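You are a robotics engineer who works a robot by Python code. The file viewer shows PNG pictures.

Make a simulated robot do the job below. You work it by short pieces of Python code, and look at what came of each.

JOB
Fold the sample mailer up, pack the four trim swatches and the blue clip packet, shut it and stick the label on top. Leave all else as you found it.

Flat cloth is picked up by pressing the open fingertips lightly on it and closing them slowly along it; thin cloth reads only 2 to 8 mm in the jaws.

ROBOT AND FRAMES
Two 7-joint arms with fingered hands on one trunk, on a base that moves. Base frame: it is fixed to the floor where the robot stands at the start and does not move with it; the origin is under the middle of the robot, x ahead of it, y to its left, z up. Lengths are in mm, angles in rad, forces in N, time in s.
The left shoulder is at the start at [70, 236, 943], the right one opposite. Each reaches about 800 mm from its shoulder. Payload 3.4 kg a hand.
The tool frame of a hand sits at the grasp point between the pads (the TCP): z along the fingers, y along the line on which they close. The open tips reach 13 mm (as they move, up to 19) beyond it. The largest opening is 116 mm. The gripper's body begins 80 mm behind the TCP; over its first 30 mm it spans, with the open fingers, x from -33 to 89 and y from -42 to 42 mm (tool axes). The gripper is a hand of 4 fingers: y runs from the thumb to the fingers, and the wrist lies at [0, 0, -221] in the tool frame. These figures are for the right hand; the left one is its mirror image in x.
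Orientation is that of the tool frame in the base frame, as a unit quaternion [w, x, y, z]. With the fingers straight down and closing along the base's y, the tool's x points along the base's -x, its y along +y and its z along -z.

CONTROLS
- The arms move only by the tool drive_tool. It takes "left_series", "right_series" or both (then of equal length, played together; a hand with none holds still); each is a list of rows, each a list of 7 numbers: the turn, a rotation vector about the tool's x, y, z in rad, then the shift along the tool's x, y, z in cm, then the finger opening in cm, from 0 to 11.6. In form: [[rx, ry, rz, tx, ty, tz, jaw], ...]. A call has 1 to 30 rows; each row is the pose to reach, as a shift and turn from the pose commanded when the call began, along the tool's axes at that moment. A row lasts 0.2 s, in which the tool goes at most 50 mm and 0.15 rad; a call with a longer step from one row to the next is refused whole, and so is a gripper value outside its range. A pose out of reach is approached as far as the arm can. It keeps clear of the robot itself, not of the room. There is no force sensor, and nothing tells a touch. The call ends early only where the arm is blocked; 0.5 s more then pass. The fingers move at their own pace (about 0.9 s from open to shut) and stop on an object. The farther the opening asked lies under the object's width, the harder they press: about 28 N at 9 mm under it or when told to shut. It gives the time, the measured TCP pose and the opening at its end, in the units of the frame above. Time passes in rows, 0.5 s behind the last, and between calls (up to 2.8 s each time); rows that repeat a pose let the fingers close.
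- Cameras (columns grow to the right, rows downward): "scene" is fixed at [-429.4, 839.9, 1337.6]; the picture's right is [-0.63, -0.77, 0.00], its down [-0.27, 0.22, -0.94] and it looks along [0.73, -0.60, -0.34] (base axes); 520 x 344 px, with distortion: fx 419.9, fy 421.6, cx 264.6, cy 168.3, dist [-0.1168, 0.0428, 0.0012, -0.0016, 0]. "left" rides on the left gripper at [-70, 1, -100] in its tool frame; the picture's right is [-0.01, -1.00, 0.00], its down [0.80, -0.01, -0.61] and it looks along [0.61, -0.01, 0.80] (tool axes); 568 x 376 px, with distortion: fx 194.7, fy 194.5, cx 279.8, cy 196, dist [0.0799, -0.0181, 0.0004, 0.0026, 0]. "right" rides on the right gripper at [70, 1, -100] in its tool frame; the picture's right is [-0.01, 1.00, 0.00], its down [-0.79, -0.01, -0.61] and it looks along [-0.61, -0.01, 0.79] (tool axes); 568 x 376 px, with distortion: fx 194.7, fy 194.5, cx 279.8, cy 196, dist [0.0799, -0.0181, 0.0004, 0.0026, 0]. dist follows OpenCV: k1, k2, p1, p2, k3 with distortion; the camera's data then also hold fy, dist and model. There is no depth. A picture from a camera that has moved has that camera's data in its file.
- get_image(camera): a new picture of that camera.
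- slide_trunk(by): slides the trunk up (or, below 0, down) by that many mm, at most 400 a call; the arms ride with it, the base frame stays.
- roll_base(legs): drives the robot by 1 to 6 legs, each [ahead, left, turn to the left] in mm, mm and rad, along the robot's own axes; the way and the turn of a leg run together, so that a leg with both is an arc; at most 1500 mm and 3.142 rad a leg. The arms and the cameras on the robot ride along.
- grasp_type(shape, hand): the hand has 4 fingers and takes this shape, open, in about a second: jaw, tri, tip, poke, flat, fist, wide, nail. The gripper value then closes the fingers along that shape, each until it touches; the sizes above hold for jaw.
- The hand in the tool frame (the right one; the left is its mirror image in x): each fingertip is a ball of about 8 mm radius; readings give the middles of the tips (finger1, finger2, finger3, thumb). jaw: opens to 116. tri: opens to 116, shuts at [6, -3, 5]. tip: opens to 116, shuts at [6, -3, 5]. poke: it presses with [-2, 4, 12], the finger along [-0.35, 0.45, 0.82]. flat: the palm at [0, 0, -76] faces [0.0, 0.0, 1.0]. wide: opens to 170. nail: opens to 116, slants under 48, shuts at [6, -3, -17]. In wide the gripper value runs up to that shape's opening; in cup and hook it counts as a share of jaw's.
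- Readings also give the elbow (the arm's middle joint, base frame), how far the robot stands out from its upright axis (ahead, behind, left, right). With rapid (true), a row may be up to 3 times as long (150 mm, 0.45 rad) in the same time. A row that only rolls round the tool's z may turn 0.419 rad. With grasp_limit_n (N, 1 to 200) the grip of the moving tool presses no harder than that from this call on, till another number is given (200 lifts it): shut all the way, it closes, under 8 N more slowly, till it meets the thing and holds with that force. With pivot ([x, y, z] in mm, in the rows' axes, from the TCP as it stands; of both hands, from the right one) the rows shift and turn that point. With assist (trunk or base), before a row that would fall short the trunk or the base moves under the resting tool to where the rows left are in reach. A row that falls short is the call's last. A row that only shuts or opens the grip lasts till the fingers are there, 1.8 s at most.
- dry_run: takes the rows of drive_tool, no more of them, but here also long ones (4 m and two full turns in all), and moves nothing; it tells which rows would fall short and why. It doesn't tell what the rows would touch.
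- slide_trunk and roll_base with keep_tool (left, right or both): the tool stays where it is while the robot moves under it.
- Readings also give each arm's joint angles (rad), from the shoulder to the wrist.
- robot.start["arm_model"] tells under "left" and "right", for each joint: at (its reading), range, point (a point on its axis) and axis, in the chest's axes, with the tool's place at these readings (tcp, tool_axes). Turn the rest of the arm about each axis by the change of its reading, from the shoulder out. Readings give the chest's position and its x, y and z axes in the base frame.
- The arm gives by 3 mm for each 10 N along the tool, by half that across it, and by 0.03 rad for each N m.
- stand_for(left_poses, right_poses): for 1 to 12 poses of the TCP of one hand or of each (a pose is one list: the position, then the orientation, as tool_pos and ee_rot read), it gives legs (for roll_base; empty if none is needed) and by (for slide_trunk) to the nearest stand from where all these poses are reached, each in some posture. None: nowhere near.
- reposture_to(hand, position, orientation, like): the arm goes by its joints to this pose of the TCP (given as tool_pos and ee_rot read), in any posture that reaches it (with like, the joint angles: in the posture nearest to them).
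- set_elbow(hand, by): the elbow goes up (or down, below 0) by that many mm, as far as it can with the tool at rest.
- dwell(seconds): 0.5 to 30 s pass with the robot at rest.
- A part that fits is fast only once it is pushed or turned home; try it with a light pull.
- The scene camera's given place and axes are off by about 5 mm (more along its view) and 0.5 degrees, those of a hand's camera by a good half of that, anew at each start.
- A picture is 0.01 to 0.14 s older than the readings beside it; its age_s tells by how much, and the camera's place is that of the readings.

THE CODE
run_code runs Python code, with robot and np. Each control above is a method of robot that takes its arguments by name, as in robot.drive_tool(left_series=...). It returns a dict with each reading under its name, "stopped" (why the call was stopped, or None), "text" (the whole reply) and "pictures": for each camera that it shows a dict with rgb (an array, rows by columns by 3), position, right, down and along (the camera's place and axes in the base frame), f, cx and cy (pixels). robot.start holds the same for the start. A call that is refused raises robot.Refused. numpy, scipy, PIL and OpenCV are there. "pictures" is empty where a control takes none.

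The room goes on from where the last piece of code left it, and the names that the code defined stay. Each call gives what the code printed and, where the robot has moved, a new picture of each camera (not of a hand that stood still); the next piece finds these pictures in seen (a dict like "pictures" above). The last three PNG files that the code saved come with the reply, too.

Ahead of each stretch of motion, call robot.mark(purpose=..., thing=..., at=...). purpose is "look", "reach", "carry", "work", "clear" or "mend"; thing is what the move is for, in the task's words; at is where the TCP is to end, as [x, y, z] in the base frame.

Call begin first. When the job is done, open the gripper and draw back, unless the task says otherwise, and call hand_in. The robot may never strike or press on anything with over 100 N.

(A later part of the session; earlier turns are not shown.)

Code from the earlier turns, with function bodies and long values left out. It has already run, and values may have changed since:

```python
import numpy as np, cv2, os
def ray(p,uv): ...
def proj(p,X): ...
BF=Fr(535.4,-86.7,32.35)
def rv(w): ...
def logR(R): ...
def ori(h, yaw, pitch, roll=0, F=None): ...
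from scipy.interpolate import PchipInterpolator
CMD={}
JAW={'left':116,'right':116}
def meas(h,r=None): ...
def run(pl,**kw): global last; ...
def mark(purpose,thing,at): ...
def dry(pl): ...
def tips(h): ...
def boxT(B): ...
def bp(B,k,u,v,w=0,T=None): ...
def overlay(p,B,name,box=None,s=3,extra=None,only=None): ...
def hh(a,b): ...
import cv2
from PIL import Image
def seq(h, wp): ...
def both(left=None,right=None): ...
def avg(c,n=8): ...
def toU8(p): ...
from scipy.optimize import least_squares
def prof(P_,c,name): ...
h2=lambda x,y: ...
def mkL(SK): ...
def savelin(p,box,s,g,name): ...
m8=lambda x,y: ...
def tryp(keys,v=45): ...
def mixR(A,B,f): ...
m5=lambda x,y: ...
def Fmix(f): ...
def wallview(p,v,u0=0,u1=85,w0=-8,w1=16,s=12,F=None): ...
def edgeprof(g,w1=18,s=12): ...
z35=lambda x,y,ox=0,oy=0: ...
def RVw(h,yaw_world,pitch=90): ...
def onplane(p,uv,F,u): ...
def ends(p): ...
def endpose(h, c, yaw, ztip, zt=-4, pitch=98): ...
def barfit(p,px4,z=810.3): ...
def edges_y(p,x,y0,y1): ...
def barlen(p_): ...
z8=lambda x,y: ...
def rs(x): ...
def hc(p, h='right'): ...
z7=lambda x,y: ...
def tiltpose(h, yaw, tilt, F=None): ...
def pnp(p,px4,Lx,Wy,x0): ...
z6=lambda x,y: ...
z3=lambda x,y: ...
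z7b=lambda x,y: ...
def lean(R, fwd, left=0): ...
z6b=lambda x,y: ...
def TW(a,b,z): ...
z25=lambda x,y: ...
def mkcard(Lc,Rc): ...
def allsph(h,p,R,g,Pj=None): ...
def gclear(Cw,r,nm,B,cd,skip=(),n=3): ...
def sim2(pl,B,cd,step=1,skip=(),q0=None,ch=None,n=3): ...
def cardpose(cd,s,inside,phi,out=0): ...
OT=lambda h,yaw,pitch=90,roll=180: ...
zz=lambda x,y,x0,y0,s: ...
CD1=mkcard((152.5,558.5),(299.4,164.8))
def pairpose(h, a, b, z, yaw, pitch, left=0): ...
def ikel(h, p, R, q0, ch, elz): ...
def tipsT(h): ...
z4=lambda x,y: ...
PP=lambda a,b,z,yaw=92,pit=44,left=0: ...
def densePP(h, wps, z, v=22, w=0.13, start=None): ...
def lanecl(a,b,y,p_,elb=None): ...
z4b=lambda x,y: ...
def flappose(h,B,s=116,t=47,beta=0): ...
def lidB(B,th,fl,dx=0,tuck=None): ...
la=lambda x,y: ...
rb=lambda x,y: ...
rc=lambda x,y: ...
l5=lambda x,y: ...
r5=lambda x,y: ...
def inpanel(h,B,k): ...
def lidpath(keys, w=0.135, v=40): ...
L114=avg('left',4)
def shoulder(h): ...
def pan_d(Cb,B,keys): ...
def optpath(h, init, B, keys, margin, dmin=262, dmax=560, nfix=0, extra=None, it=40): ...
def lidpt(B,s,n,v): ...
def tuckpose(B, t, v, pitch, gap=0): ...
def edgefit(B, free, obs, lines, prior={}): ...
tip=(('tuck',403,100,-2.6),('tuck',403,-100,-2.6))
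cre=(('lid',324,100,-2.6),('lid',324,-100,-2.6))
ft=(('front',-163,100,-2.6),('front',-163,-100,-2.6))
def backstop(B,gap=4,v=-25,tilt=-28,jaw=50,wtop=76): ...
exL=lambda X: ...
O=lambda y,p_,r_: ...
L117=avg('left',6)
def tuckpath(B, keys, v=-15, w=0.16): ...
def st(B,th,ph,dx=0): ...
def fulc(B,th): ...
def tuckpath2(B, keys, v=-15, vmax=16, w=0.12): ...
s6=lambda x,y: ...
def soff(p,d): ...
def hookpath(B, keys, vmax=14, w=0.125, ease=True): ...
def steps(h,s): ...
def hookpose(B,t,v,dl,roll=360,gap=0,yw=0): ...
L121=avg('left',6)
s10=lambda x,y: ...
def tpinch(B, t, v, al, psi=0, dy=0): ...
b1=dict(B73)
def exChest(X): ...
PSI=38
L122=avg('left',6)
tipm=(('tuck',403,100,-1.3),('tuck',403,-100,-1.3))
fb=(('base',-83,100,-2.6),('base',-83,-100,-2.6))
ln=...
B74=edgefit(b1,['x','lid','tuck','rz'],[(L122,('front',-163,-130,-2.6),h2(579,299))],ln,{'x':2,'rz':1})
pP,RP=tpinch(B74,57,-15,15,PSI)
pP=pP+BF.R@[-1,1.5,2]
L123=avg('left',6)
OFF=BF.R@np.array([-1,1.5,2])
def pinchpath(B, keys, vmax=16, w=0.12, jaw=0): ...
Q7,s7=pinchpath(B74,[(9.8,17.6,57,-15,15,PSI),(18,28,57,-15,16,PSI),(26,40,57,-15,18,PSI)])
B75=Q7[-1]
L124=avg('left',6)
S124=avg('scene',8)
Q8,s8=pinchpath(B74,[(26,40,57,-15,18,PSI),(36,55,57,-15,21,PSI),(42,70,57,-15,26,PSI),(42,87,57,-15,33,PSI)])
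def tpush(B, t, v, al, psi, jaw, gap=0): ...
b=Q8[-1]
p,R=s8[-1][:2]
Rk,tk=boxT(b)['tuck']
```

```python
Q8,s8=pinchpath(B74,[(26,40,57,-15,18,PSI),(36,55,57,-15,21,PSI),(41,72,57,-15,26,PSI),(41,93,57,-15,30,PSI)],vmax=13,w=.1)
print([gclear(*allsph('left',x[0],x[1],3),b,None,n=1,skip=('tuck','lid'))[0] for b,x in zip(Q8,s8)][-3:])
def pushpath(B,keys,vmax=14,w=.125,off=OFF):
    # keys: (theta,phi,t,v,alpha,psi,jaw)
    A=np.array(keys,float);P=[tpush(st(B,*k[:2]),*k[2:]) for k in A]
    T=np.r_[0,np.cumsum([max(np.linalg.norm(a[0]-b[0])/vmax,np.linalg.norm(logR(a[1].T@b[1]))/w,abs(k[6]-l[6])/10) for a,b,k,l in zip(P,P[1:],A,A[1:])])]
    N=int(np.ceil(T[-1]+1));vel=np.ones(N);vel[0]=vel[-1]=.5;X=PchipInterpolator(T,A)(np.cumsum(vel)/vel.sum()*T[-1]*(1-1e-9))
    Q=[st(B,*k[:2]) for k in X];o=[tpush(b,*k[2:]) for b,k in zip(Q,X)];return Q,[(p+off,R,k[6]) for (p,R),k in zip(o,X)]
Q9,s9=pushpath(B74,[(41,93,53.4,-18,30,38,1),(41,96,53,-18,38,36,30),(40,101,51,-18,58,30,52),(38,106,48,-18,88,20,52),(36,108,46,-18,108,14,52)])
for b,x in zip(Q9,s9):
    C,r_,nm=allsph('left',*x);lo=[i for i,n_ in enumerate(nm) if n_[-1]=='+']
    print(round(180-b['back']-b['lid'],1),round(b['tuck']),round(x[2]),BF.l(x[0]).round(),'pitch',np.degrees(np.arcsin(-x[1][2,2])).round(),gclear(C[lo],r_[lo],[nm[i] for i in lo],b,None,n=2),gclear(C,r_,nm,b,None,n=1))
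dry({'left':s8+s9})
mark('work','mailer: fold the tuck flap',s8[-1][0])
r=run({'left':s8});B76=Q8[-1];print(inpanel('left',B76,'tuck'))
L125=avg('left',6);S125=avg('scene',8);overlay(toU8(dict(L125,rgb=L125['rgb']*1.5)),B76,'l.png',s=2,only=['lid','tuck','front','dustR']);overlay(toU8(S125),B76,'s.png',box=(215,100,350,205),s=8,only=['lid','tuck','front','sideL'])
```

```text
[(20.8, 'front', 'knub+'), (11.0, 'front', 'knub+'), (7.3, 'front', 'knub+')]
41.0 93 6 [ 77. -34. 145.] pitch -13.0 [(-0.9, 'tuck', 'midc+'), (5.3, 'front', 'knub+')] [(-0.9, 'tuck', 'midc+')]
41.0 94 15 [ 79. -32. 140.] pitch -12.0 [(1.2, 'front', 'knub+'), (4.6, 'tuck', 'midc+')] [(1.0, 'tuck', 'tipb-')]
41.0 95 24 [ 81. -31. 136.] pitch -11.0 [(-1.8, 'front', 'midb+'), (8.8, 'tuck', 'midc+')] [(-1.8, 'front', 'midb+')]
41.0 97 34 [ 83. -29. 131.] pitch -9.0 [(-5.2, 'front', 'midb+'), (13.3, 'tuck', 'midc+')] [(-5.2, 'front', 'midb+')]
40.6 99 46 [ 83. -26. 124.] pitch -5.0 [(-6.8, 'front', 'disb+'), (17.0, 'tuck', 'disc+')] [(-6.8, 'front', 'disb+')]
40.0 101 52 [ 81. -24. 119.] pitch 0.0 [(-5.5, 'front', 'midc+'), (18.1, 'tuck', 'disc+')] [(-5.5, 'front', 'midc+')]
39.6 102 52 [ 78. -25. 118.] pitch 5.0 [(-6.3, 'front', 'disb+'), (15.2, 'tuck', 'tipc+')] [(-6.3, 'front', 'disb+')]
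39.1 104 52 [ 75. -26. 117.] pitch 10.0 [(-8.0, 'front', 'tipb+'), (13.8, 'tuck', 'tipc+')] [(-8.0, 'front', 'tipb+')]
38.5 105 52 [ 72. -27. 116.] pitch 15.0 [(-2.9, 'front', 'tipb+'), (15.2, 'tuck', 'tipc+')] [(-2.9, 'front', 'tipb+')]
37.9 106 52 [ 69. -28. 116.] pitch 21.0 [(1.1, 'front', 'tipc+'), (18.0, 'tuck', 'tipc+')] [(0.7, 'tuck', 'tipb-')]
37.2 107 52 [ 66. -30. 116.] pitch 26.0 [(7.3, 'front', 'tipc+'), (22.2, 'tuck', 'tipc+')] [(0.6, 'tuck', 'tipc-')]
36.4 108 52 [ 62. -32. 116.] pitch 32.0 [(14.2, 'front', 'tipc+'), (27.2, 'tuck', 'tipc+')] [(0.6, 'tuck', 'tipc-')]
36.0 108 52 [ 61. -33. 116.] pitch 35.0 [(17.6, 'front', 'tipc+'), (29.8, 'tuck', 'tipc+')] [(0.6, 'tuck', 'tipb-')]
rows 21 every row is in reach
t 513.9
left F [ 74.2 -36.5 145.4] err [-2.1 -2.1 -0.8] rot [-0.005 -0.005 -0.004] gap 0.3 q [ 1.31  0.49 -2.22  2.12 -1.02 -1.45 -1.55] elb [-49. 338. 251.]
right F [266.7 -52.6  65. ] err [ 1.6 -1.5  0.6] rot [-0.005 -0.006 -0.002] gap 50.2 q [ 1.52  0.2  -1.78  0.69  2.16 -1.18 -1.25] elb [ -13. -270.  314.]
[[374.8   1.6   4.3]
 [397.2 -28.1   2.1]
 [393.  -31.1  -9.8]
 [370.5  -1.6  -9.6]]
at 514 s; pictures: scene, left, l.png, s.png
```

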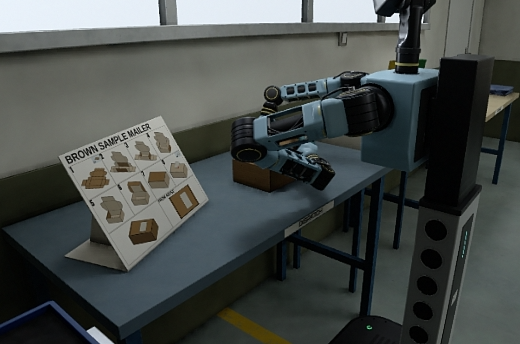

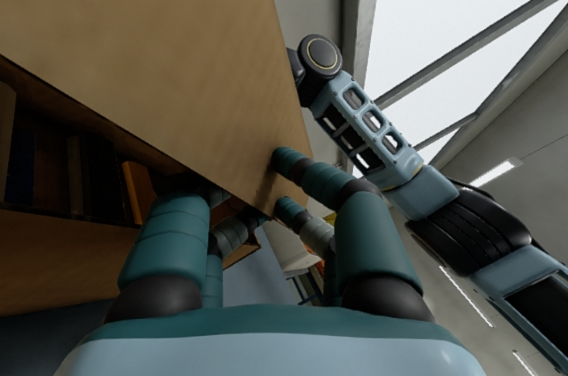

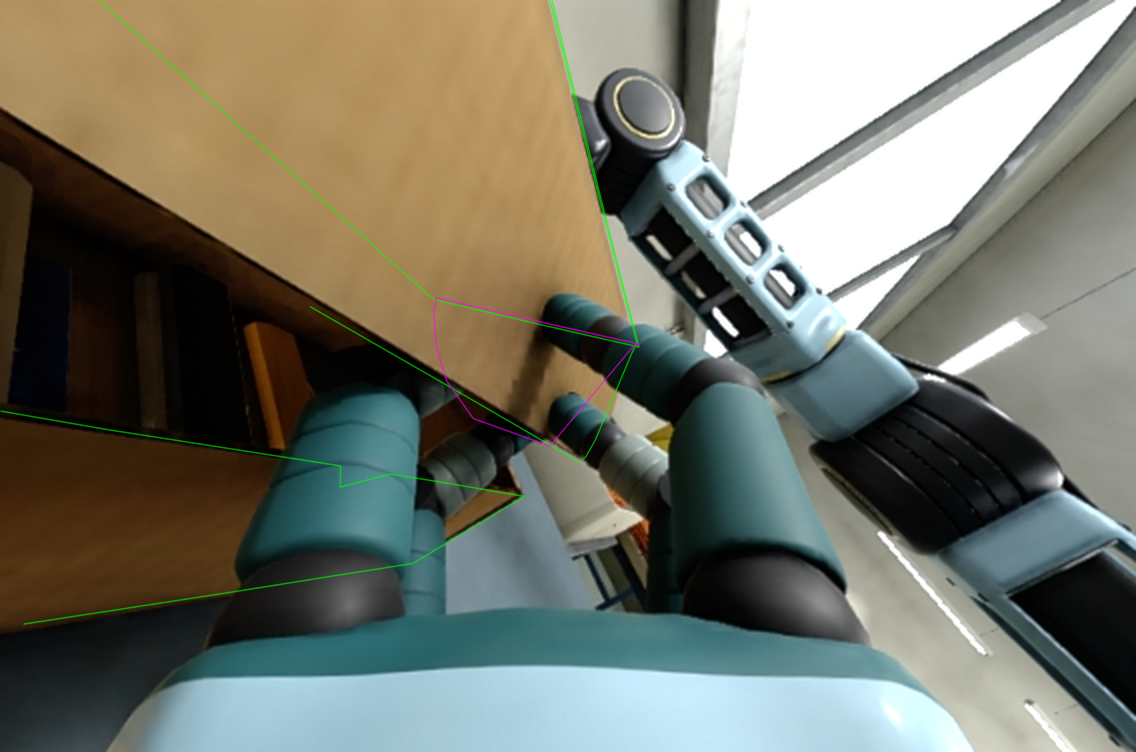

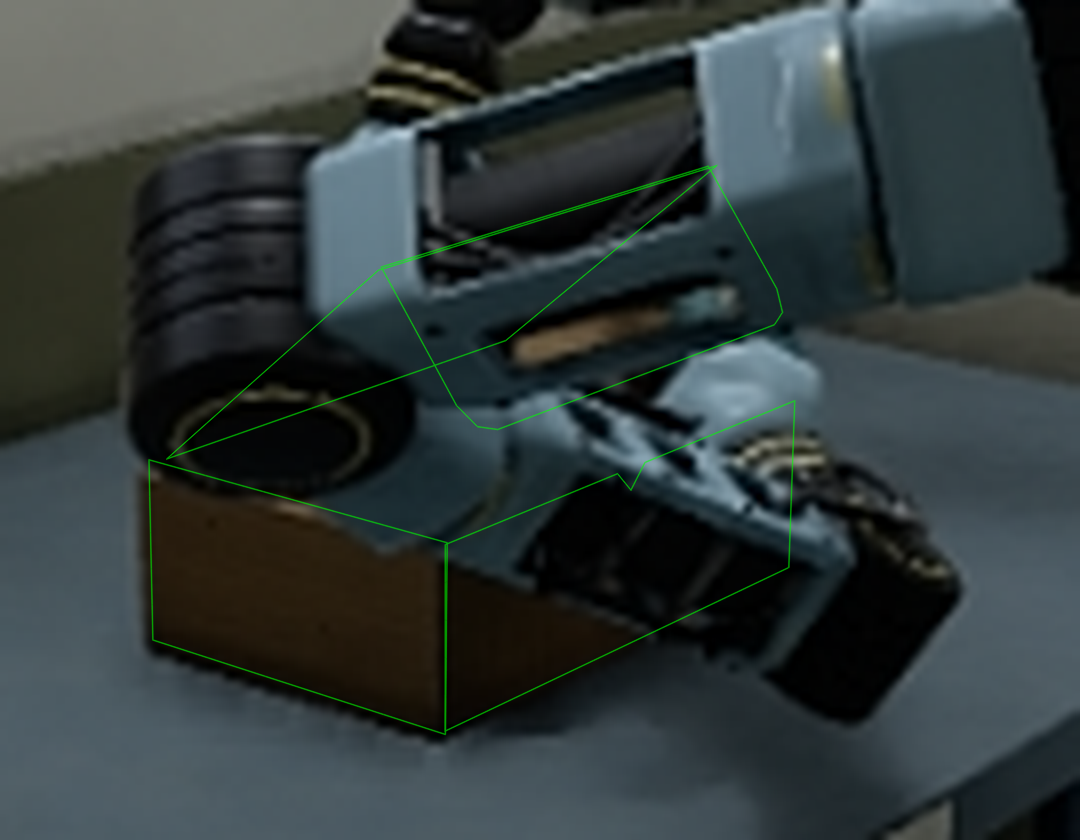

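```python
ln=[(L125,*tipm,h2(3,110)),(L125,*tipm,h2(490,410)),(L125,*cre,h2(550,3)),(L125,*cre,h2(632,325)),(L125,*ft,h2(3,416)),(L125,*ft,h2(275,457)),(L125,*fb,h2(10,632)),(L125,*fb,h2(230,598))]
B77=edgefit(B76,['x','lid','tuck','rz'],[(L125,('front',-163,-130,-2.6),h2(523,497))],ln,{'x':2,'rz':1})
print('theta',180-B77['back']-B77['lid'],inpanel('left',B77,'tuck'))
def lowcl(b,x):
    C,r_,nm=allsph('left',*x);lo=[i for i,n_ in enumerate(nm) if n_[-1]=='+'];Cb=BF.l(C[lo])
    return round(float((pan_d(Cb,b,['tuck'])-r_[lo]).min())),round(float((pan_d(Cb,b,['front'])-r_[lo]).min()))
for ph in(88,92):
  for psi in(30,20,10):
    print(ph,psi,[(al,[lowcl(st(B77,41,ph),(*tpush(st(B77,41,ph),53-(al-30)*.1,-18,al,psi,j),j)) for j in(26,34,42)]) for al in(35,50,65,80)])
```

```text
{'x': 156.0, 'lid': 50.6, 'tuck': 83.6, 'rz': -0.5} res [ 1.8  0.7 -0.5  1.7 -0.   0.1 -0.1 -0.5  0.6  0.9]
theta 40.109466685824934 [[372.1   1.3  10.3]
 [394.5 -28.5  11.5]
 [392.2 -31.5  -0.8]
 [369.9  -2.   -4. ]]
88 30 [(35, [(14, 6), (20, 1), (27, -5)]), (50, [(3, 19), (10, 12), (16, 6)]), (65, [(-5, 26), (1, 20), (8, 15)]), (80, [(-8, 35), (-6, 32), (1, 30)])]
88 20 [(35, [(15, 6), (22, 1), (29, -5)]), (50, [(7, 19), (13, 12), (20, 6)]), (65, [(0, 26), (5, 20), (12, 15)]), (80, [(-7, 35), (1, 32), (8, 30)])]
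88 10 [(35, [(16, 6), (23, 1), (30, -5)]), (50, [(9, 19), (15, 13), (22, 6)]), (65, [(1, 27), (9, 21), (16, 15)]), (80, [(-2, 35), (6, 32), (14, 30)])]
92 30 [(35, [(14, -2), (20, -6), (27, -8)]), (50, [(3, 12), (10, 7), (16, 0)]), (65, [(-5, 21), (1, 15), (8, 9)]), (80, [(-8, 29), (-6, 25), (1, 22)])]
92 20 [(35, [(15, -1), (22, -5), (29, -7)]), (50, [(7, 12), (13, 7), (20, 0)]), (65, [(0, 21), (5, 14), (12, 8)]), (80, [(-7, 29), (1, 25), (8, 22)])]
92 10 [(35, [(16, -1), (23, -6), (30, -10)]), (50, [(9, 12), (15, 7), (22, 0)]), (65, [(1, 22), (9, 15), (16, 9)]), (80, [(-2, 30), (6, 25), (14, 22)])]
at 514 s; pictures: none, as the robot has not moved
```

```python
B78=dict(B74,x=156,rz=-.4)
Q9,s9=pushpath(B78,[(40.5,91,53.4,-18,30,38,1),(40.5,90.5,53,-18,38,34,20),(40.5,91,52,-18,51,27,32),(40.5,92.5,50.5,-18,66,20,40),(40,97,48.5,-18,82,14,43),(38,105,46.5,-18,98,11,43),(36,109,45,-18,108,10,43)],w=.12)
print(BF.l(CMD['left'][0]),steps('left',s9))
for b,x in zip(Q9,s9): print(round(180-b['back']-b['lid'],1),round(b['tuck']),round(x[2]),BF.l(x[0]).round(),'pitch',np.degrees(np.arcsin(-x[1][2,2])).round(),lowcl(b,(x[0]-OFF,x[1],x[2])))
mark('work','mailer: push the tuck flap in over the front wall',s9[-1][0])
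if dry({'left':s9}): r=run({'left':s9})
B79=Q9[-1];print(inpanel('left',B79,'tuck'))
L126=avg('left',6);S126=avg('scene',8);overlay(toU8(dict(L126,rgb=L126['rgb']*1.3)),B79,'l.png',s=2,only=['lid','tuck','front','dustR']);overlay(toU8(S126),B79,'s.png',box=(215,100,350,205),s=8,only=['lid','tuck','front','sideL'])
```

```text
[ 76.33366887 -34.36533072 146.19273852] (0.122, 7)
40.5 91 7 [ 76. -34. 145.] pitch -11.0 (1, 9)
40.5 91 16 [ 76. -32. 141.] pitch -8.0 (5, 8)
40.5 91 24 [ 76. -31. 138.] pitch -4.0 (8, 8)
40.5 91 29 [ 74. -30. 135.] pitch 1.0 (9, 8)
40.5 91 34 [ 72. -30. 134.] pitch 6.0 (10, 8)
40.5 92 38 [ 70. -30. 132.] pitch 10.0 (11, 7)
40.5 93 40 [ 68. -30. 132.] pitch 16.0 (11, 8)
40.3 95 42 [ 66. -31. 131.] pitch 21.0 (12, 10)
39.8 98 43 [ 65. -33. 130.] pitch 27.0 (14, 13)
37.6 106 43 [ 67. -35. 123.] pitch 32.0 (19, 11)
36.0 109 43 [ 66. -35. 120.] pitch 35.0 (23, 12)
rows 11 every row is in reach
t 516.7
left F [ 64.2 -36.7 120. ] err [-2.2 -1.6  0.2] rot [-0.003 -0.005 -0.001] gap 36.7 q [ 0.99  0.16 -1.51  2.12  0.03 -2.   -1.78] elb [-57. 248. 184.]
right F [266.9 -52.7  65. ] err [ 1.8 -1.7  0.6] rot [-0.005 -0.004 -0.006] gap 50.2 q [ 1.52  0.2  -1.78  0.7   2.16 -1.18 -1.25] elb [ -13. -270.  314.]
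[[416.6  10.5 -32.1]
 [423.6 -28.  -30.9]
 [375.9 -35.6 -16.2]
 [368.7   0.8 -16.4]]
at 517 s; pictures: scene, left, l.png, s.png
```

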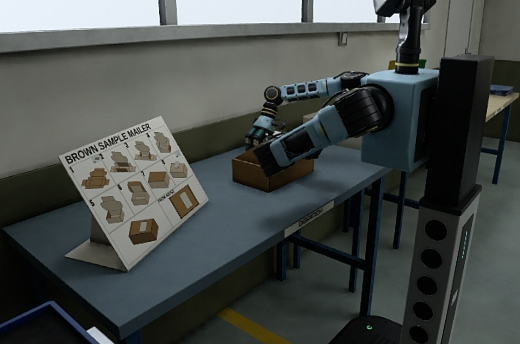

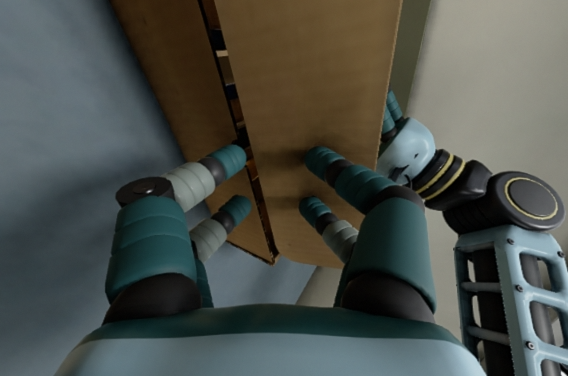

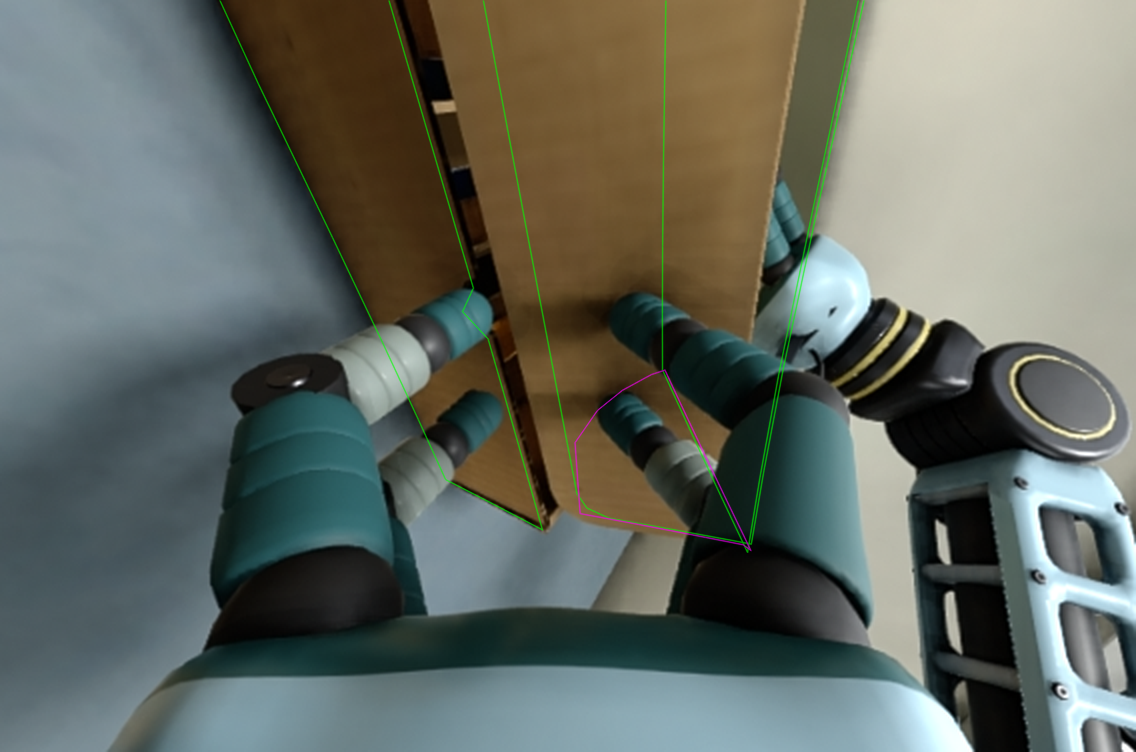

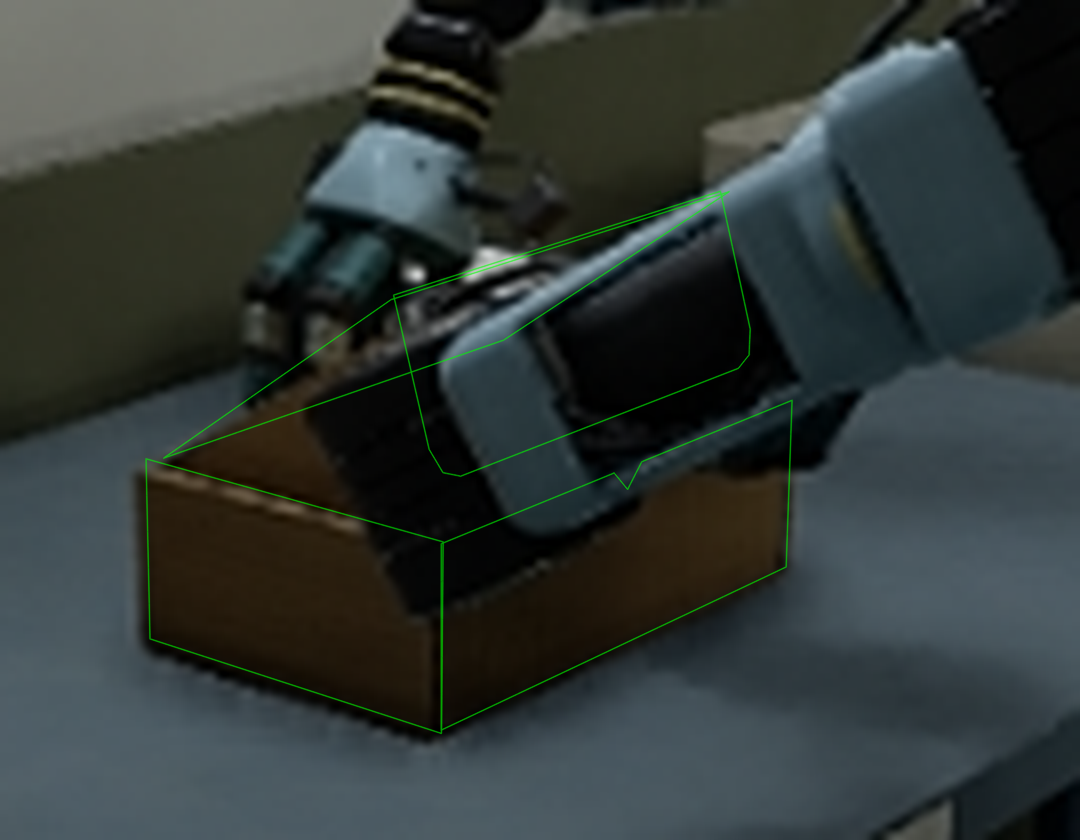

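```python
ln=[(L126,*tip,h2(429,3)),(L126,*tip,h2(548,480)),(L126,*cre,h2(805,3)),(L126,*cre,h2(754,330)),(L126,*ft,h2(393,3)),(L126,*ft,h2(535,500)),(L126,*fb,h2(218,3)),(L126,*fb,h2(345,290))]
def contact_fit(B,free,obs,lines,prior,cont):
    # as edgefit, and the given tip middles lie 7.5 mm off the tuck's outer face
    def rs(x):
        b=dict(B);b.update(zip(free,x));T=boxT(b);r=[proj(p,BF.w(bp(b,*k,T=T)))[0]-uv for p,k,uv in obs];e=[]
        for p,k1,k2,uv in lines:
            A=BF.w(bp(b,*k1,T=T))-p['position'];C=BF.w(bp(b,*k2,T=T))-p['position'];n=np.cross(A,C);e.append(p['f']*ray(p,uv)[0]@n/np.linalg.norm(n))
        c=(((cont-T['tuck'][1])@T['tuck'][0])[:,2]+2.6+7.5)*.7
        return np.r_[np.ravel(r),e,c,[(b[k]-B[k])/prior.get(k,60) for k in free]]
    s=least_squares(rs,[B[k] for k in free],loss='soft_l1');b=dict(B);b.update(zip(free,map(float,s.x)))
    print({k:round(b[k],1) for k in free},'res',s.fun[:-len(free)].round(1));return b
B80=contact_fit(B79,['x','lid','tuck','rz'],[(L126,('front',-163,-130,-2.6),h2(547,531))],ln,{'x':2,'rz':1},tips('left')[2:])
Bv=edgefit(B79,['x','lid','tuck','rz'],[(L126,('front',-163,-130,-2.6),h2(547,531))],ln,{'x':2,'rz':1})
for b in(B80,Bv): print('theta',round(180-b['back']-b['lid'],1),'tip outer',bp(b,'tuck',403,0,-2.6).round(1),'wall inner top',bp(b,'front',-163,0,0).round(1),inpanel('left',b,'tuck')[2:])
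```

```text
{'x': 158.9, 'lid': 59.1, 'tuck': 101.7, 'rz': -0.2} res [-1.6  0.6 -0.9 -0.5  0.8  0.1 -1.1 -0.1  0.1  4.3 -2.3 -2.6]
{'x': 159.1, 'lid': 59.2, 'tuck': 102.9, 'rz': -0.1} res [-1.4  0.4 -0.1  0.2  0.3 -0.3 -1.   0.1  0.2  4.5]
theta 31.6 tip outer [ 77.4 -23.6  95.3] wall inner top [ 78.5 -23.6  84.3] [[365.7 -35.4 -13.4]
 [358.5   1.  -13.8]]
theta 31.5 tip outer [ 79.1 -23.7  94.4] wall inner top [ 78.7 -23.7  84.3] [[365.1 -35.3 -14.5]
 [357.9   1.1 -14.7]]
at 517 s; pictures: none, as the robot has not moved
```

```python
Rk,tk=boxT(B80)['tuck'];nin=BF.R@Rk[:,2];p0,R0=CMD['left'];j0=JAW['left']
Hh=BF.w(bp(B80,'lid',164,0,-1.3));ax=BF.R@boxT(B80)['lid'][0][:,1];c0=BF.w(tips('left')[2:].mean(0))
def arc(d): c=c0+6*nin;return Hh+rv(-ax*np.radians(d))@(c-Hh)-c0+p0
print(nin.round(2),[BF.l(arc(d)).round(1) for d in(0,5,10)])
sI=[(p0+3*nin,R0,j0),(arc(0),R0,j0),(arc(1.5),R0,j0),(arc(4.5),R0,j0),(arc(8),R0,j0),(arc(10.5),R0,j0)]
mark('work','mailer: tuck the flap in behind the front wall',sI[-1][0])
if dry({'left':sI}): r=run({'left':sI})
B81=st(B80,21.1,111);print(inpanel('left',B81,'tuck'))
L127=avg('left',6);S127=avg('scene',8);overlay(toU8(dict(L127,rgb=L127['rgb']*1.3)),B81,'l.png',s=2,only=['lid','tuck','front']);overlay(toU8(S127),B81,'s.png',box=(215,100,350,205),s=8,only=['lid','tuck','front','sideL'])
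```

```text
[ 0.92  0.18 -0.34] [array([ 72.1, -35.2, 117.8]), array([ 68.3, -35.2, 104.1]), array([ 65.7, -35.2,  90.1])]
rows 6 every row is in reach
t 518.5
left F [ 63.4 -37.   88.9] err [-2.1 -1.8  0.3] rot [ 0.002 -0.008 -0.001] gap 42.5 q [ 0.96  0.18 -1.58  2.07 -0.02 -1.94 -1.74] elb [-61. 248. 179.]
right F [266.9 -52.8  65.4] err [ 1.8 -1.8  1. ] rot [-0.003 -0.004 -0.006] gap 50.0 q [ 1.52  0.2  -1.78  0.7   2.16 -1.18 -1.25] elb [ -13. -270.  314.]
[[402.1  10.7 -42. ]
 [407.6 -26.5 -44.2]
 [360.8 -36.5 -10.8]
 [353.7   0.  -10.5]]
at 519 s; pictures: scene, left, l.png, s.png
```

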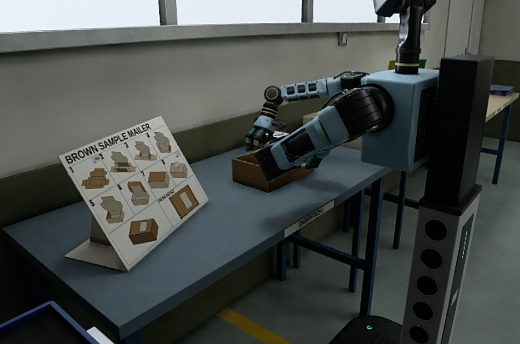

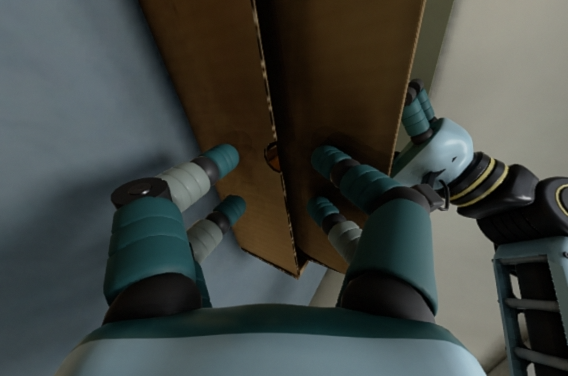

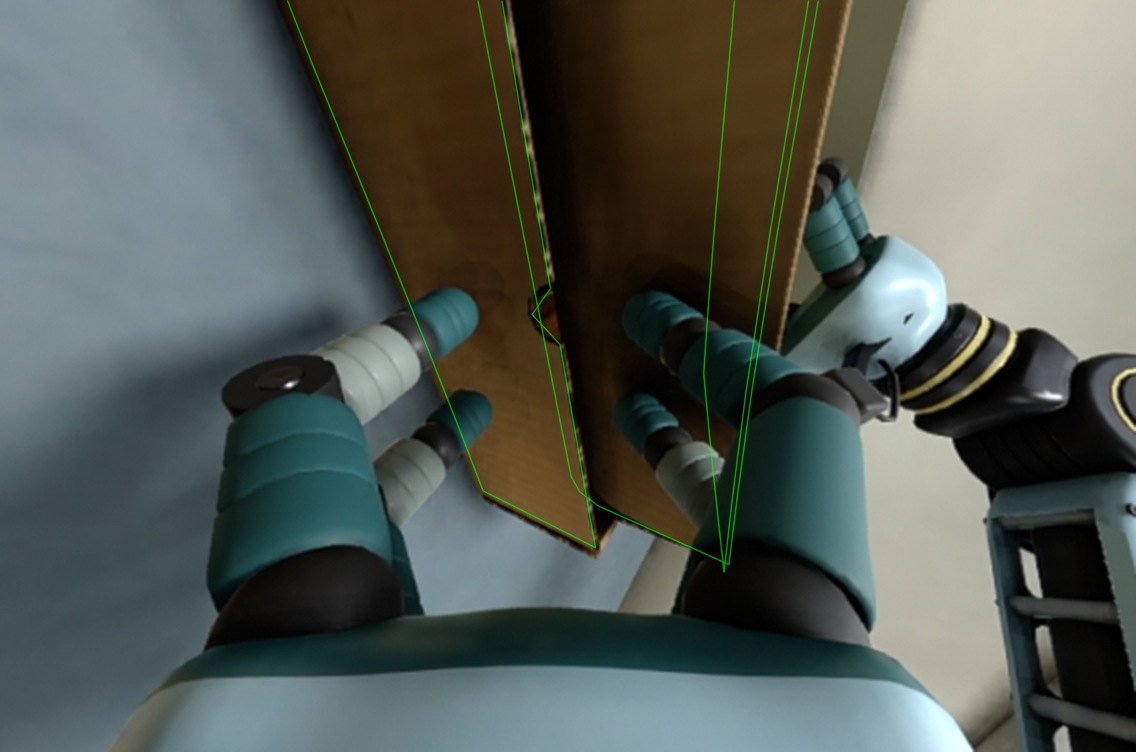

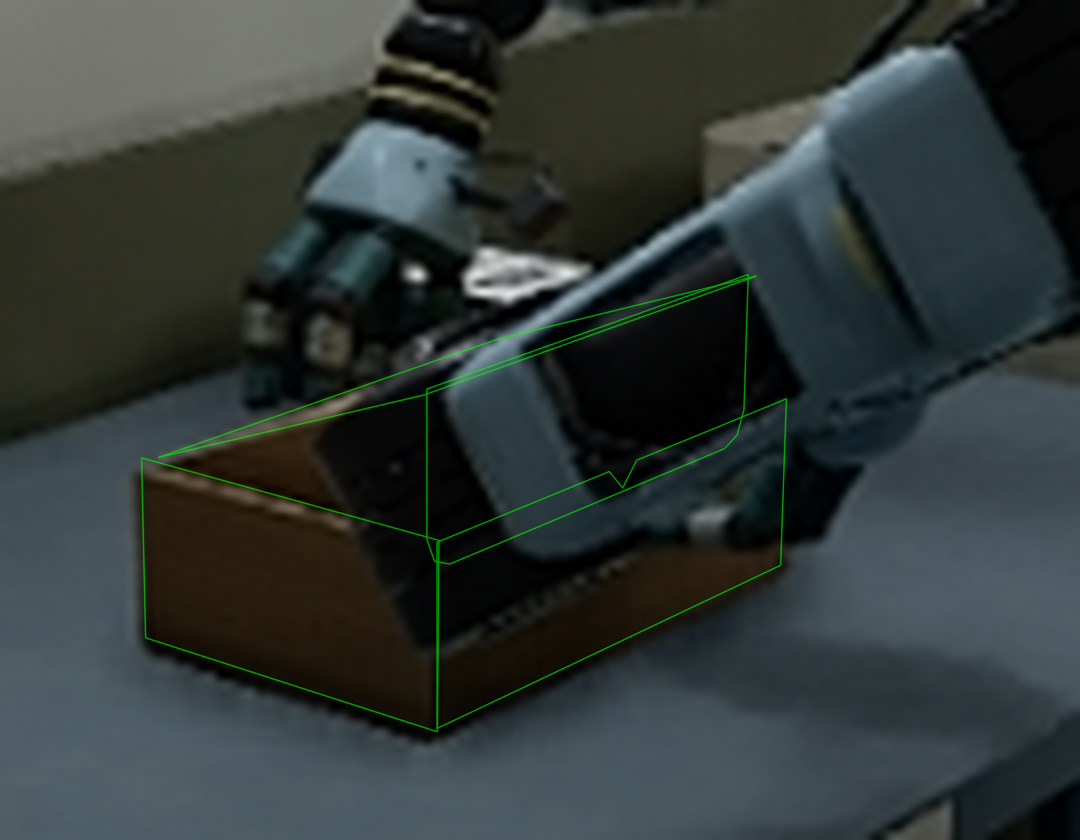

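```python
ln=[(L127,*cre,h2(853,3)),(L127,*cre,h2(785,340)),(L127,*ft,h2(506,3)),(L127,*ft,h2(590,490)),(L127,*fb,h2(277,3)),(L127,*fb,h2(385,280))]
B82=contact_fit(B81,['x','lid','tuck','rz'],[(L127,('front',-163,-130,-2.6),h2(597,556))],ln,{'x':2,'rz':1},tips('left')[2:])
th1=180-B82['back']-B82['lid'];print('theta',th1,bp(B82,'tuck',403,0,-2.6).round(1),inpanel('left',B82,'tuck')[2:])
def lidpress(B,s,v,pitch,yaw=-10,gap=0,jaw=0):
    R=ori('left',B['rz']+yaw,pitch,270);return lidpt(B,s,7.5+gap,v)-R@np.array([0,jaw/2+4.5,5]),R
p0,R0=CMD['left'];c0=BF.w(tips('left')[2:].mean(0))
dn=lambda d:Hh+rv(-ax*np.radians(d))@(c0-Hh)-c0+p0
Bd=st(B82,th1-6,97);pP,RP=lidpress(Bd,142,-10,62,gap=9)
s1=[(dn(2),R0,43),(dn(5),R0,43),(dn(6),R0,43)]
old=CMD['left'];CMD['left']=s1[-1][:2]
init=seq('left',[(s1[-1][0]+BF.R@[-14,0,4],R0,43,1),(s1[-1][0]+BF.R@[-24,0,40],mixR(R0,RP,.4),20,2),(pP+BF.R@[-22,0,8],mixR(R0,RP,.8),0,2),(pP,RP,0,2)])
s2=optpath('left',init,Bd,['tuck','lid','front'],[3,6,8,8,8,6,4],it=15);CMD['left']=old
s3=[(*lidpress(st(B82,th,90),143,-10,62,gap=0),0) for th in(th1-6,13,8,4,1.5)]
for x in s2: print(BF.l(x[0]).round(),gclear(*allsph('left',*x),Bd,None,n=2))
print(steps('left',s1+s2+s3),[hh(x,(*CMD['right'],50))[0] for x in s2+s3]);dry({'left':s1+s2+s3})
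```

```text
{'x': 159.8, 'lid': 67.9, 'tuck': 107.6, 'rz': 0.2} res [-1.  -1.8  0.5 -0.6 -3.6 -3.1  0.3  3.8 -0.   0. ]
theta 22.754170587965405 [ 86.8 -24.2  68.6] [[366.  -35.9 -10.1]
 [358.9   0.6 -10.1]]
[ 50. -35.  81.] [(2.8, 'tuck', 'tipc-'), (7.6, 'front', 'tipb-')]
[ 45. -35.  96.] [(14.3, 'tuck', 'tipc-'), (19.1, 'front', 'tipb-')]
[ 50. -35. 117.] [(11.4, 'tuck', 'tipc-'), (13.3, 'lid', 'tipc-')]
[ 64. -35. 139.] [(8.0, 'tuck', 'tipc-'), (8.8, 'lid', 'tipc-')]
[ 83. -35. 154.] [(7.9, 'lid', 'tipc+'), (8.1, 'tuck', 'tipc+')]
[101. -34. 155.] [(6.5, 'lid', 'tipb+'), (7.7, 'tuck', 'tipb+')]
[114. -34. 150.] [(5.1, 'lid', 'tipb+'), (8.1, 'tuck', 'disb+')]
(0.102, 26) [114, 123, 113, 105, 87, 71, 59, 60, 61, 60, 60, 60]
rows 15 every row is in reach
at 519 s; pictures: scene
```

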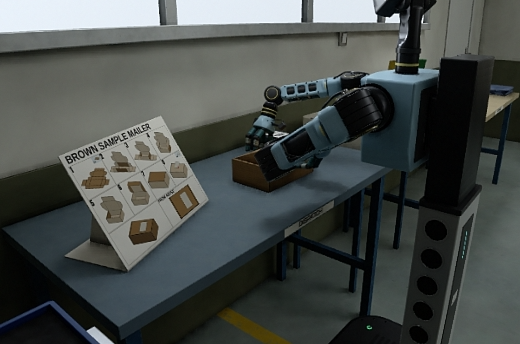

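```python
mark('work','mailer: tuck the flap in and shut the lid',s3[-1][0])
r=run({'left':s1+s2[:3]})
L128=avg('left',6);S128=avg('scene',8);overlay(toU8(dict(L128,rgb=L128['rgb']*1.3)),Bd,'l.png',s=2,only=['lid','tuck','front']);overlay(toU8(S128),Bd,'s.png',box=(215,100,350,205),s=8,only=['lid','tuck','front','sideL'])
```

```text
t 520.5
left F [ 48.3 -35.6 117.8] err [-1.4 -0.6  0.6] rot [-0.    -0.002 -0.001] gap 17.4 q [ 0.95  0.18 -1.38  2.15  0.22 -2.01 -1.82] elb [-62. 249. 178.]
right F [264.4 -52.   65.9] err [-0.7 -1.   1.5] rot [-0.003 -0.003 -0.001] gap 49.8 q [ 1.52  0.2  -1.78  0.71  2.16 -1.18 -1.25] elb [ -14. -272.  313.]
at 521 s; pictures: scene, left, l.png, s.png
```

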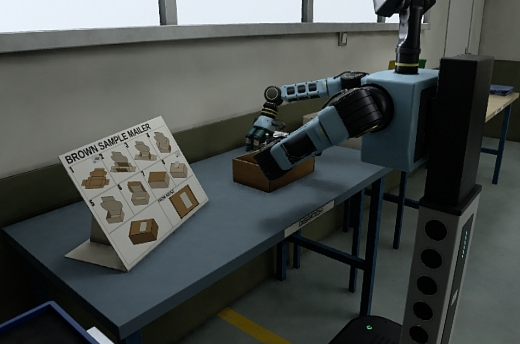

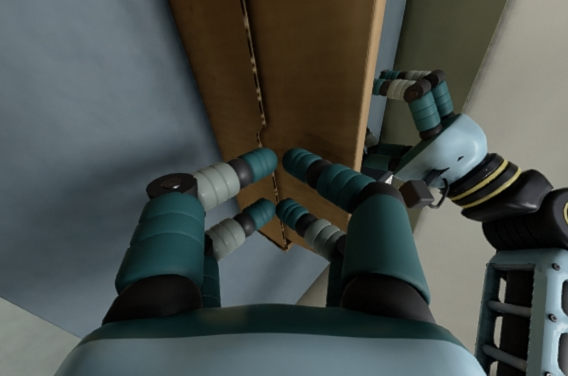

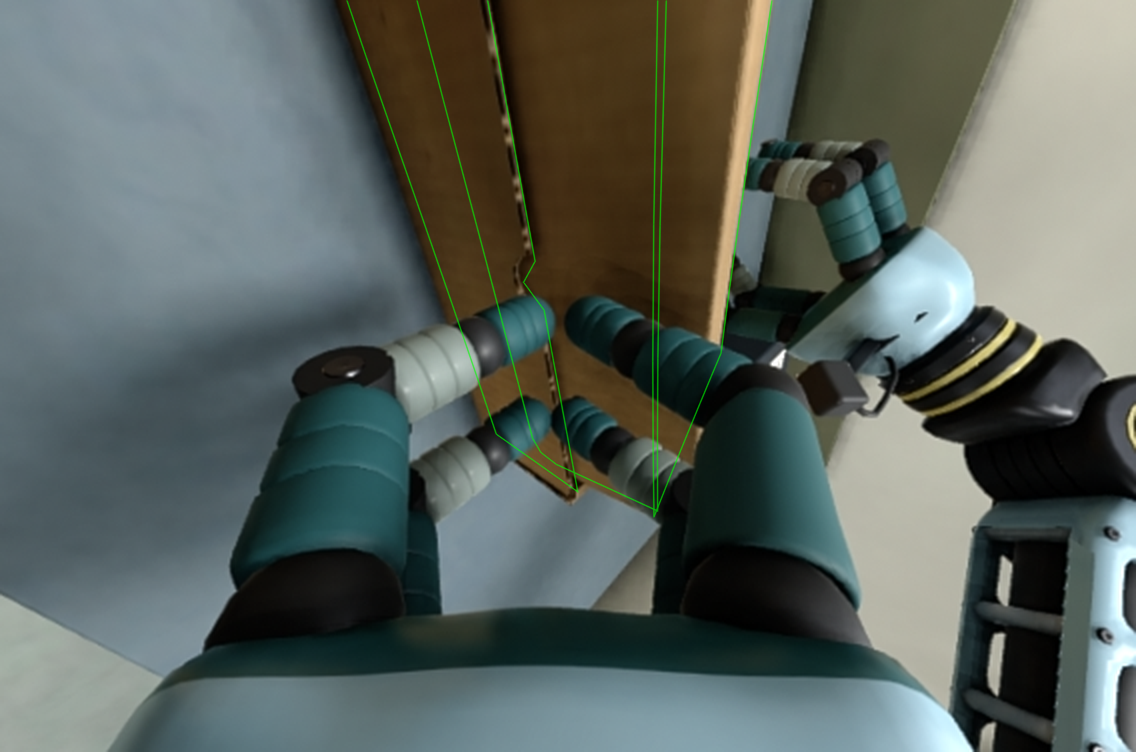

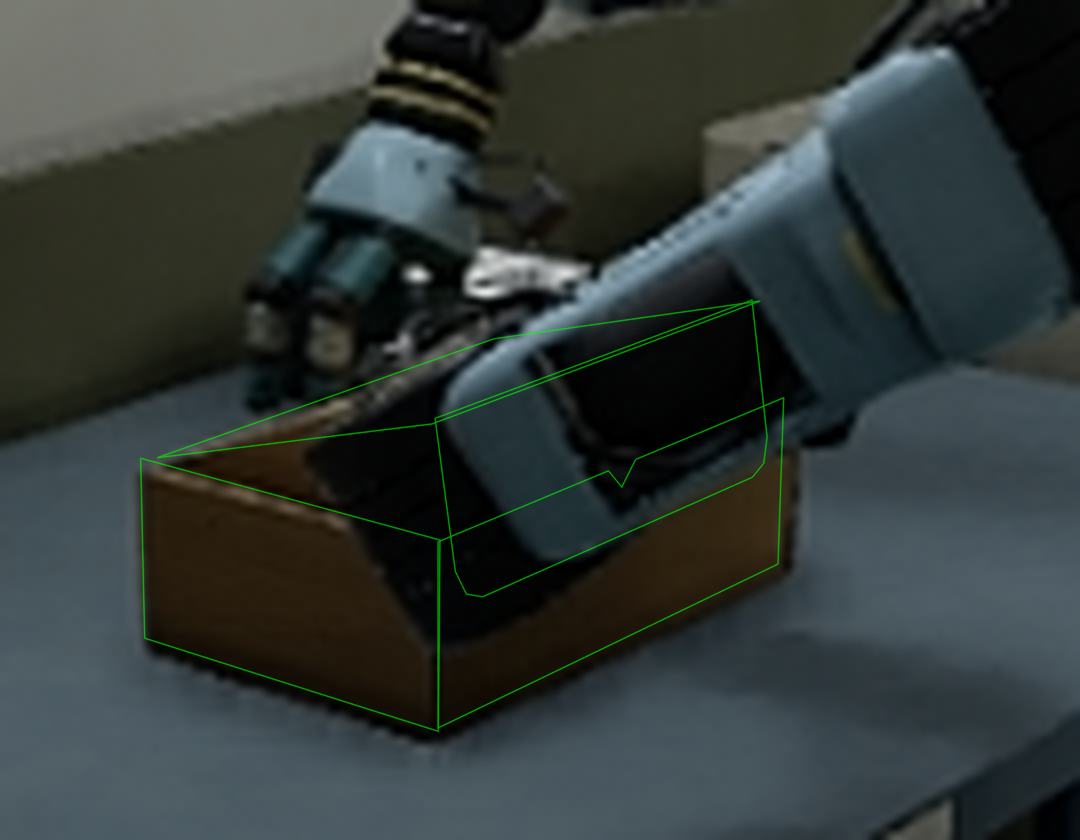

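```python
ln=[(L128,*cre,h2(755,3)),(L128,*cre,h2(712,330)),(L128,*ft,h2(484,3)),(L128,*ft,h2(563,460)),(L128,*fb,h2(335,3)),(L128,*fb,h2(440,300))]
B83=edgefit(st(B82,23,100,-3),['x','lid','rz'],[(L128,('front',-163,-130,-2.6),h2(573,501))],ln,{'x':3,'rz':1});th1=180-B83['back']-B83['lid'];print(th1)
Bd=st(B83,th1+.5,100);pP,RP=lidpress(Bd,142,-10,62,gap=8);p0,R0=CMD['left']
init=seq('left',[(p0+BF.R@[4,0,38],mixR(R0,RP,.4),0,2),(pP+BF.R@[-26,0,10],mixR(R0,RP,.8),0,2),(pP,RP,0,2)])
s2=optpath('left',init,Bd,['tuck','lid','front'],[8,8,8,8,7,4],it=15)
s3=[(*lidpress(st(B83,th,90),144,-10,62,gap=0),0) for th in(th1-1,16,10,5,1.5,-.6,-.6)]
print(steps('left',s2+s3),[hh(x,(*CMD['right'],50))[0] for x in s2+s3])
mark('work','mailer: press the lid shut',s3[-1][0])
if dry({'left':s2+s3}): r=run({'left':s2+s3})
B84=st(B83,0,90);print(inpanel('left',B84,'lid'))
L129=avg('left',6);S129=avg('scene',8);overlay(toU8(L129),B84,'l.png',s=2,only=['lid','front']);savelin(S129,(215,115,335,205),9,1.6,'s.png')
```

```text
{'x': 158.0, 'lid': 67.7, 'rz': -0.3} res [-0.9 -0.5 -0.1  0.1 -2.6  0.2  0.5  0.7]
22.98684155508198
(0.067, 21) [115, 107, 95, 82, 68, 57, 61, 63, 64, 63, 63, 63, 63]
rows 13 every row is in reach
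t 523.4
left F [ 98.3 -35.   97.6] err [-0.1 -1.1 -1.5] rot [-0.    -0.007 -0.   ] gap 0.1 q [ 1.14  0.29 -1.32  1.94  0.73 -1.7  -1.86] elb [-37. 280. 232.]
right F [264.5 -51.8  66. ] err [-0.5 -0.8  1.6] rot [-0.003 -0.005 -0.002] gap 50.0 q [ 1.52  0.2  -1.78  0.7   2.16 -1.18 -1.25] elb [ -16. -273.  315.]
[[305.8   7.8  -6.9]
 [312.8 -29.5  -7.8]
 [303.2 -31.8 -12.9]
 [297.    5.7 -12.7]]
at 523 s; pictures: scene, left, l.png, s.png
```

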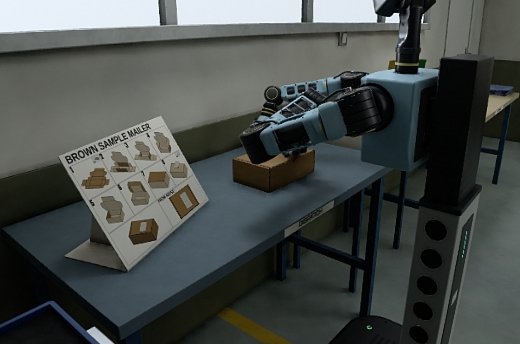

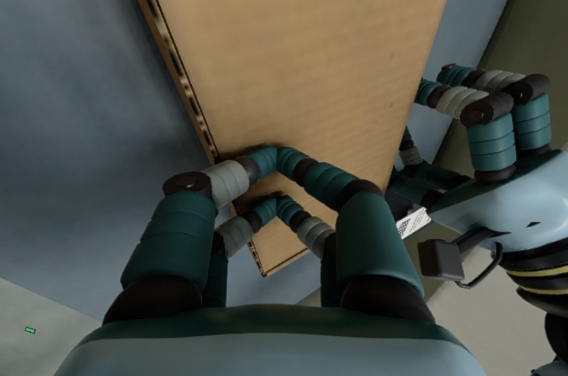

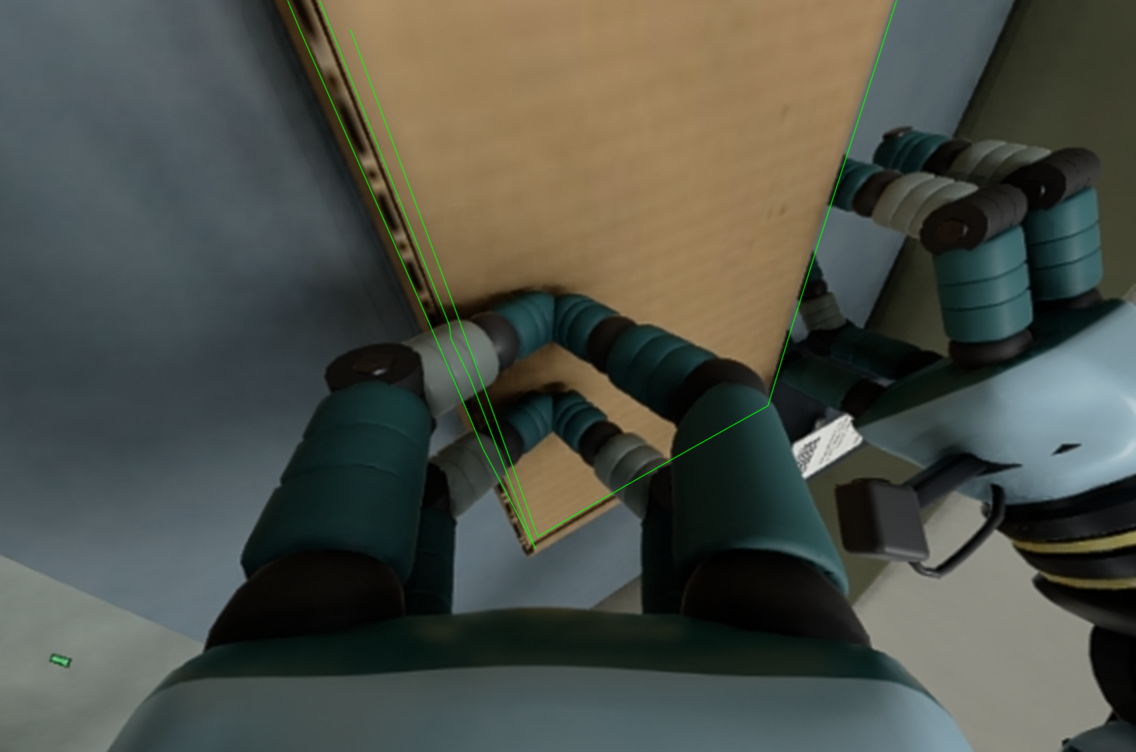

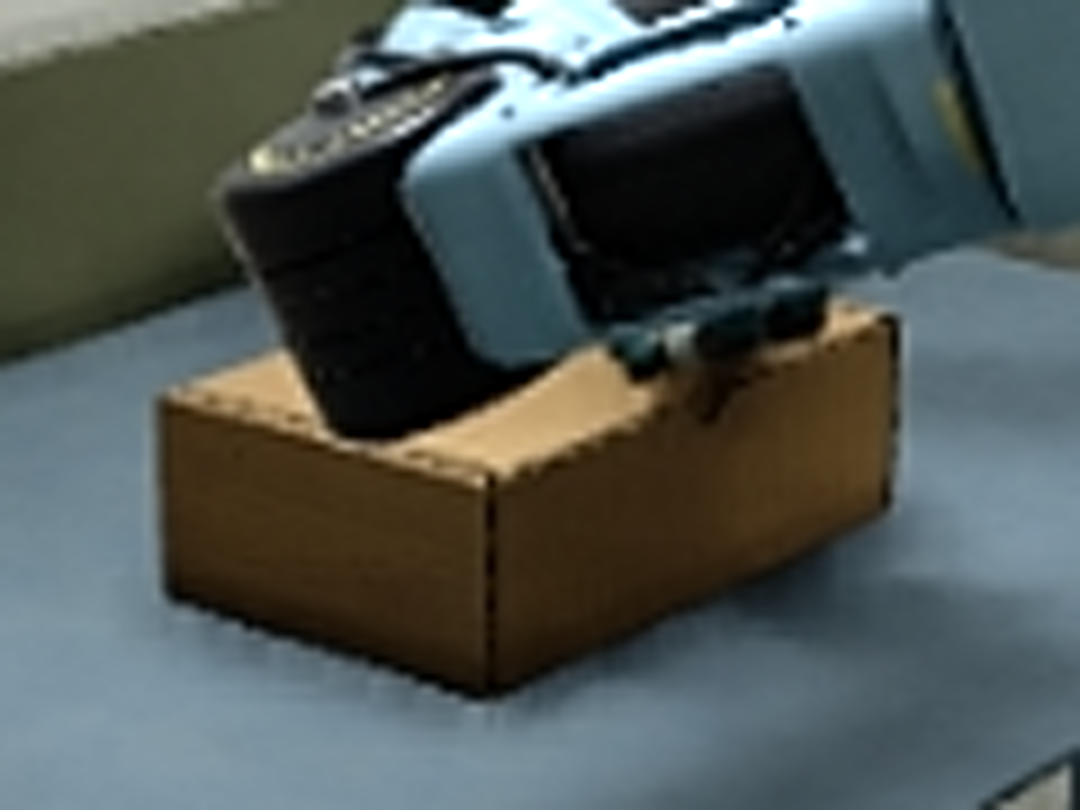

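```python
def cardview(p,cd,x0,x1,y0,y1,s=4):
    U_,V_=np.meshgrid(np.arange(x0,x1,1/s),np.arange(y1,y0,-1/s));X=cd['o']+np.outer(U_.ravel(),cd['e'])+np.outer(V_.ravel(),cd['up'])
    uv=proj(p,X).astype(np.float32);return cv2.remap(np.clip(p['rgb']*1.5,0,255).astype(np.uint8),uv[:,0].reshape(U_.shape),uv[:,1].reshape(U_.shape),cv2.INTER_CUBIC)
Image.fromarray(cardview(L114,CD1,215,430,-10,200,5)).save('a.png')
savelin(L121,(280,30,380,100),10,1.1,'b.png');savelin(L117,(375,180,470,260),10,1.0,'c.png')
```

```text
at 523 s; pictures: a.png, b.png, c.png
```

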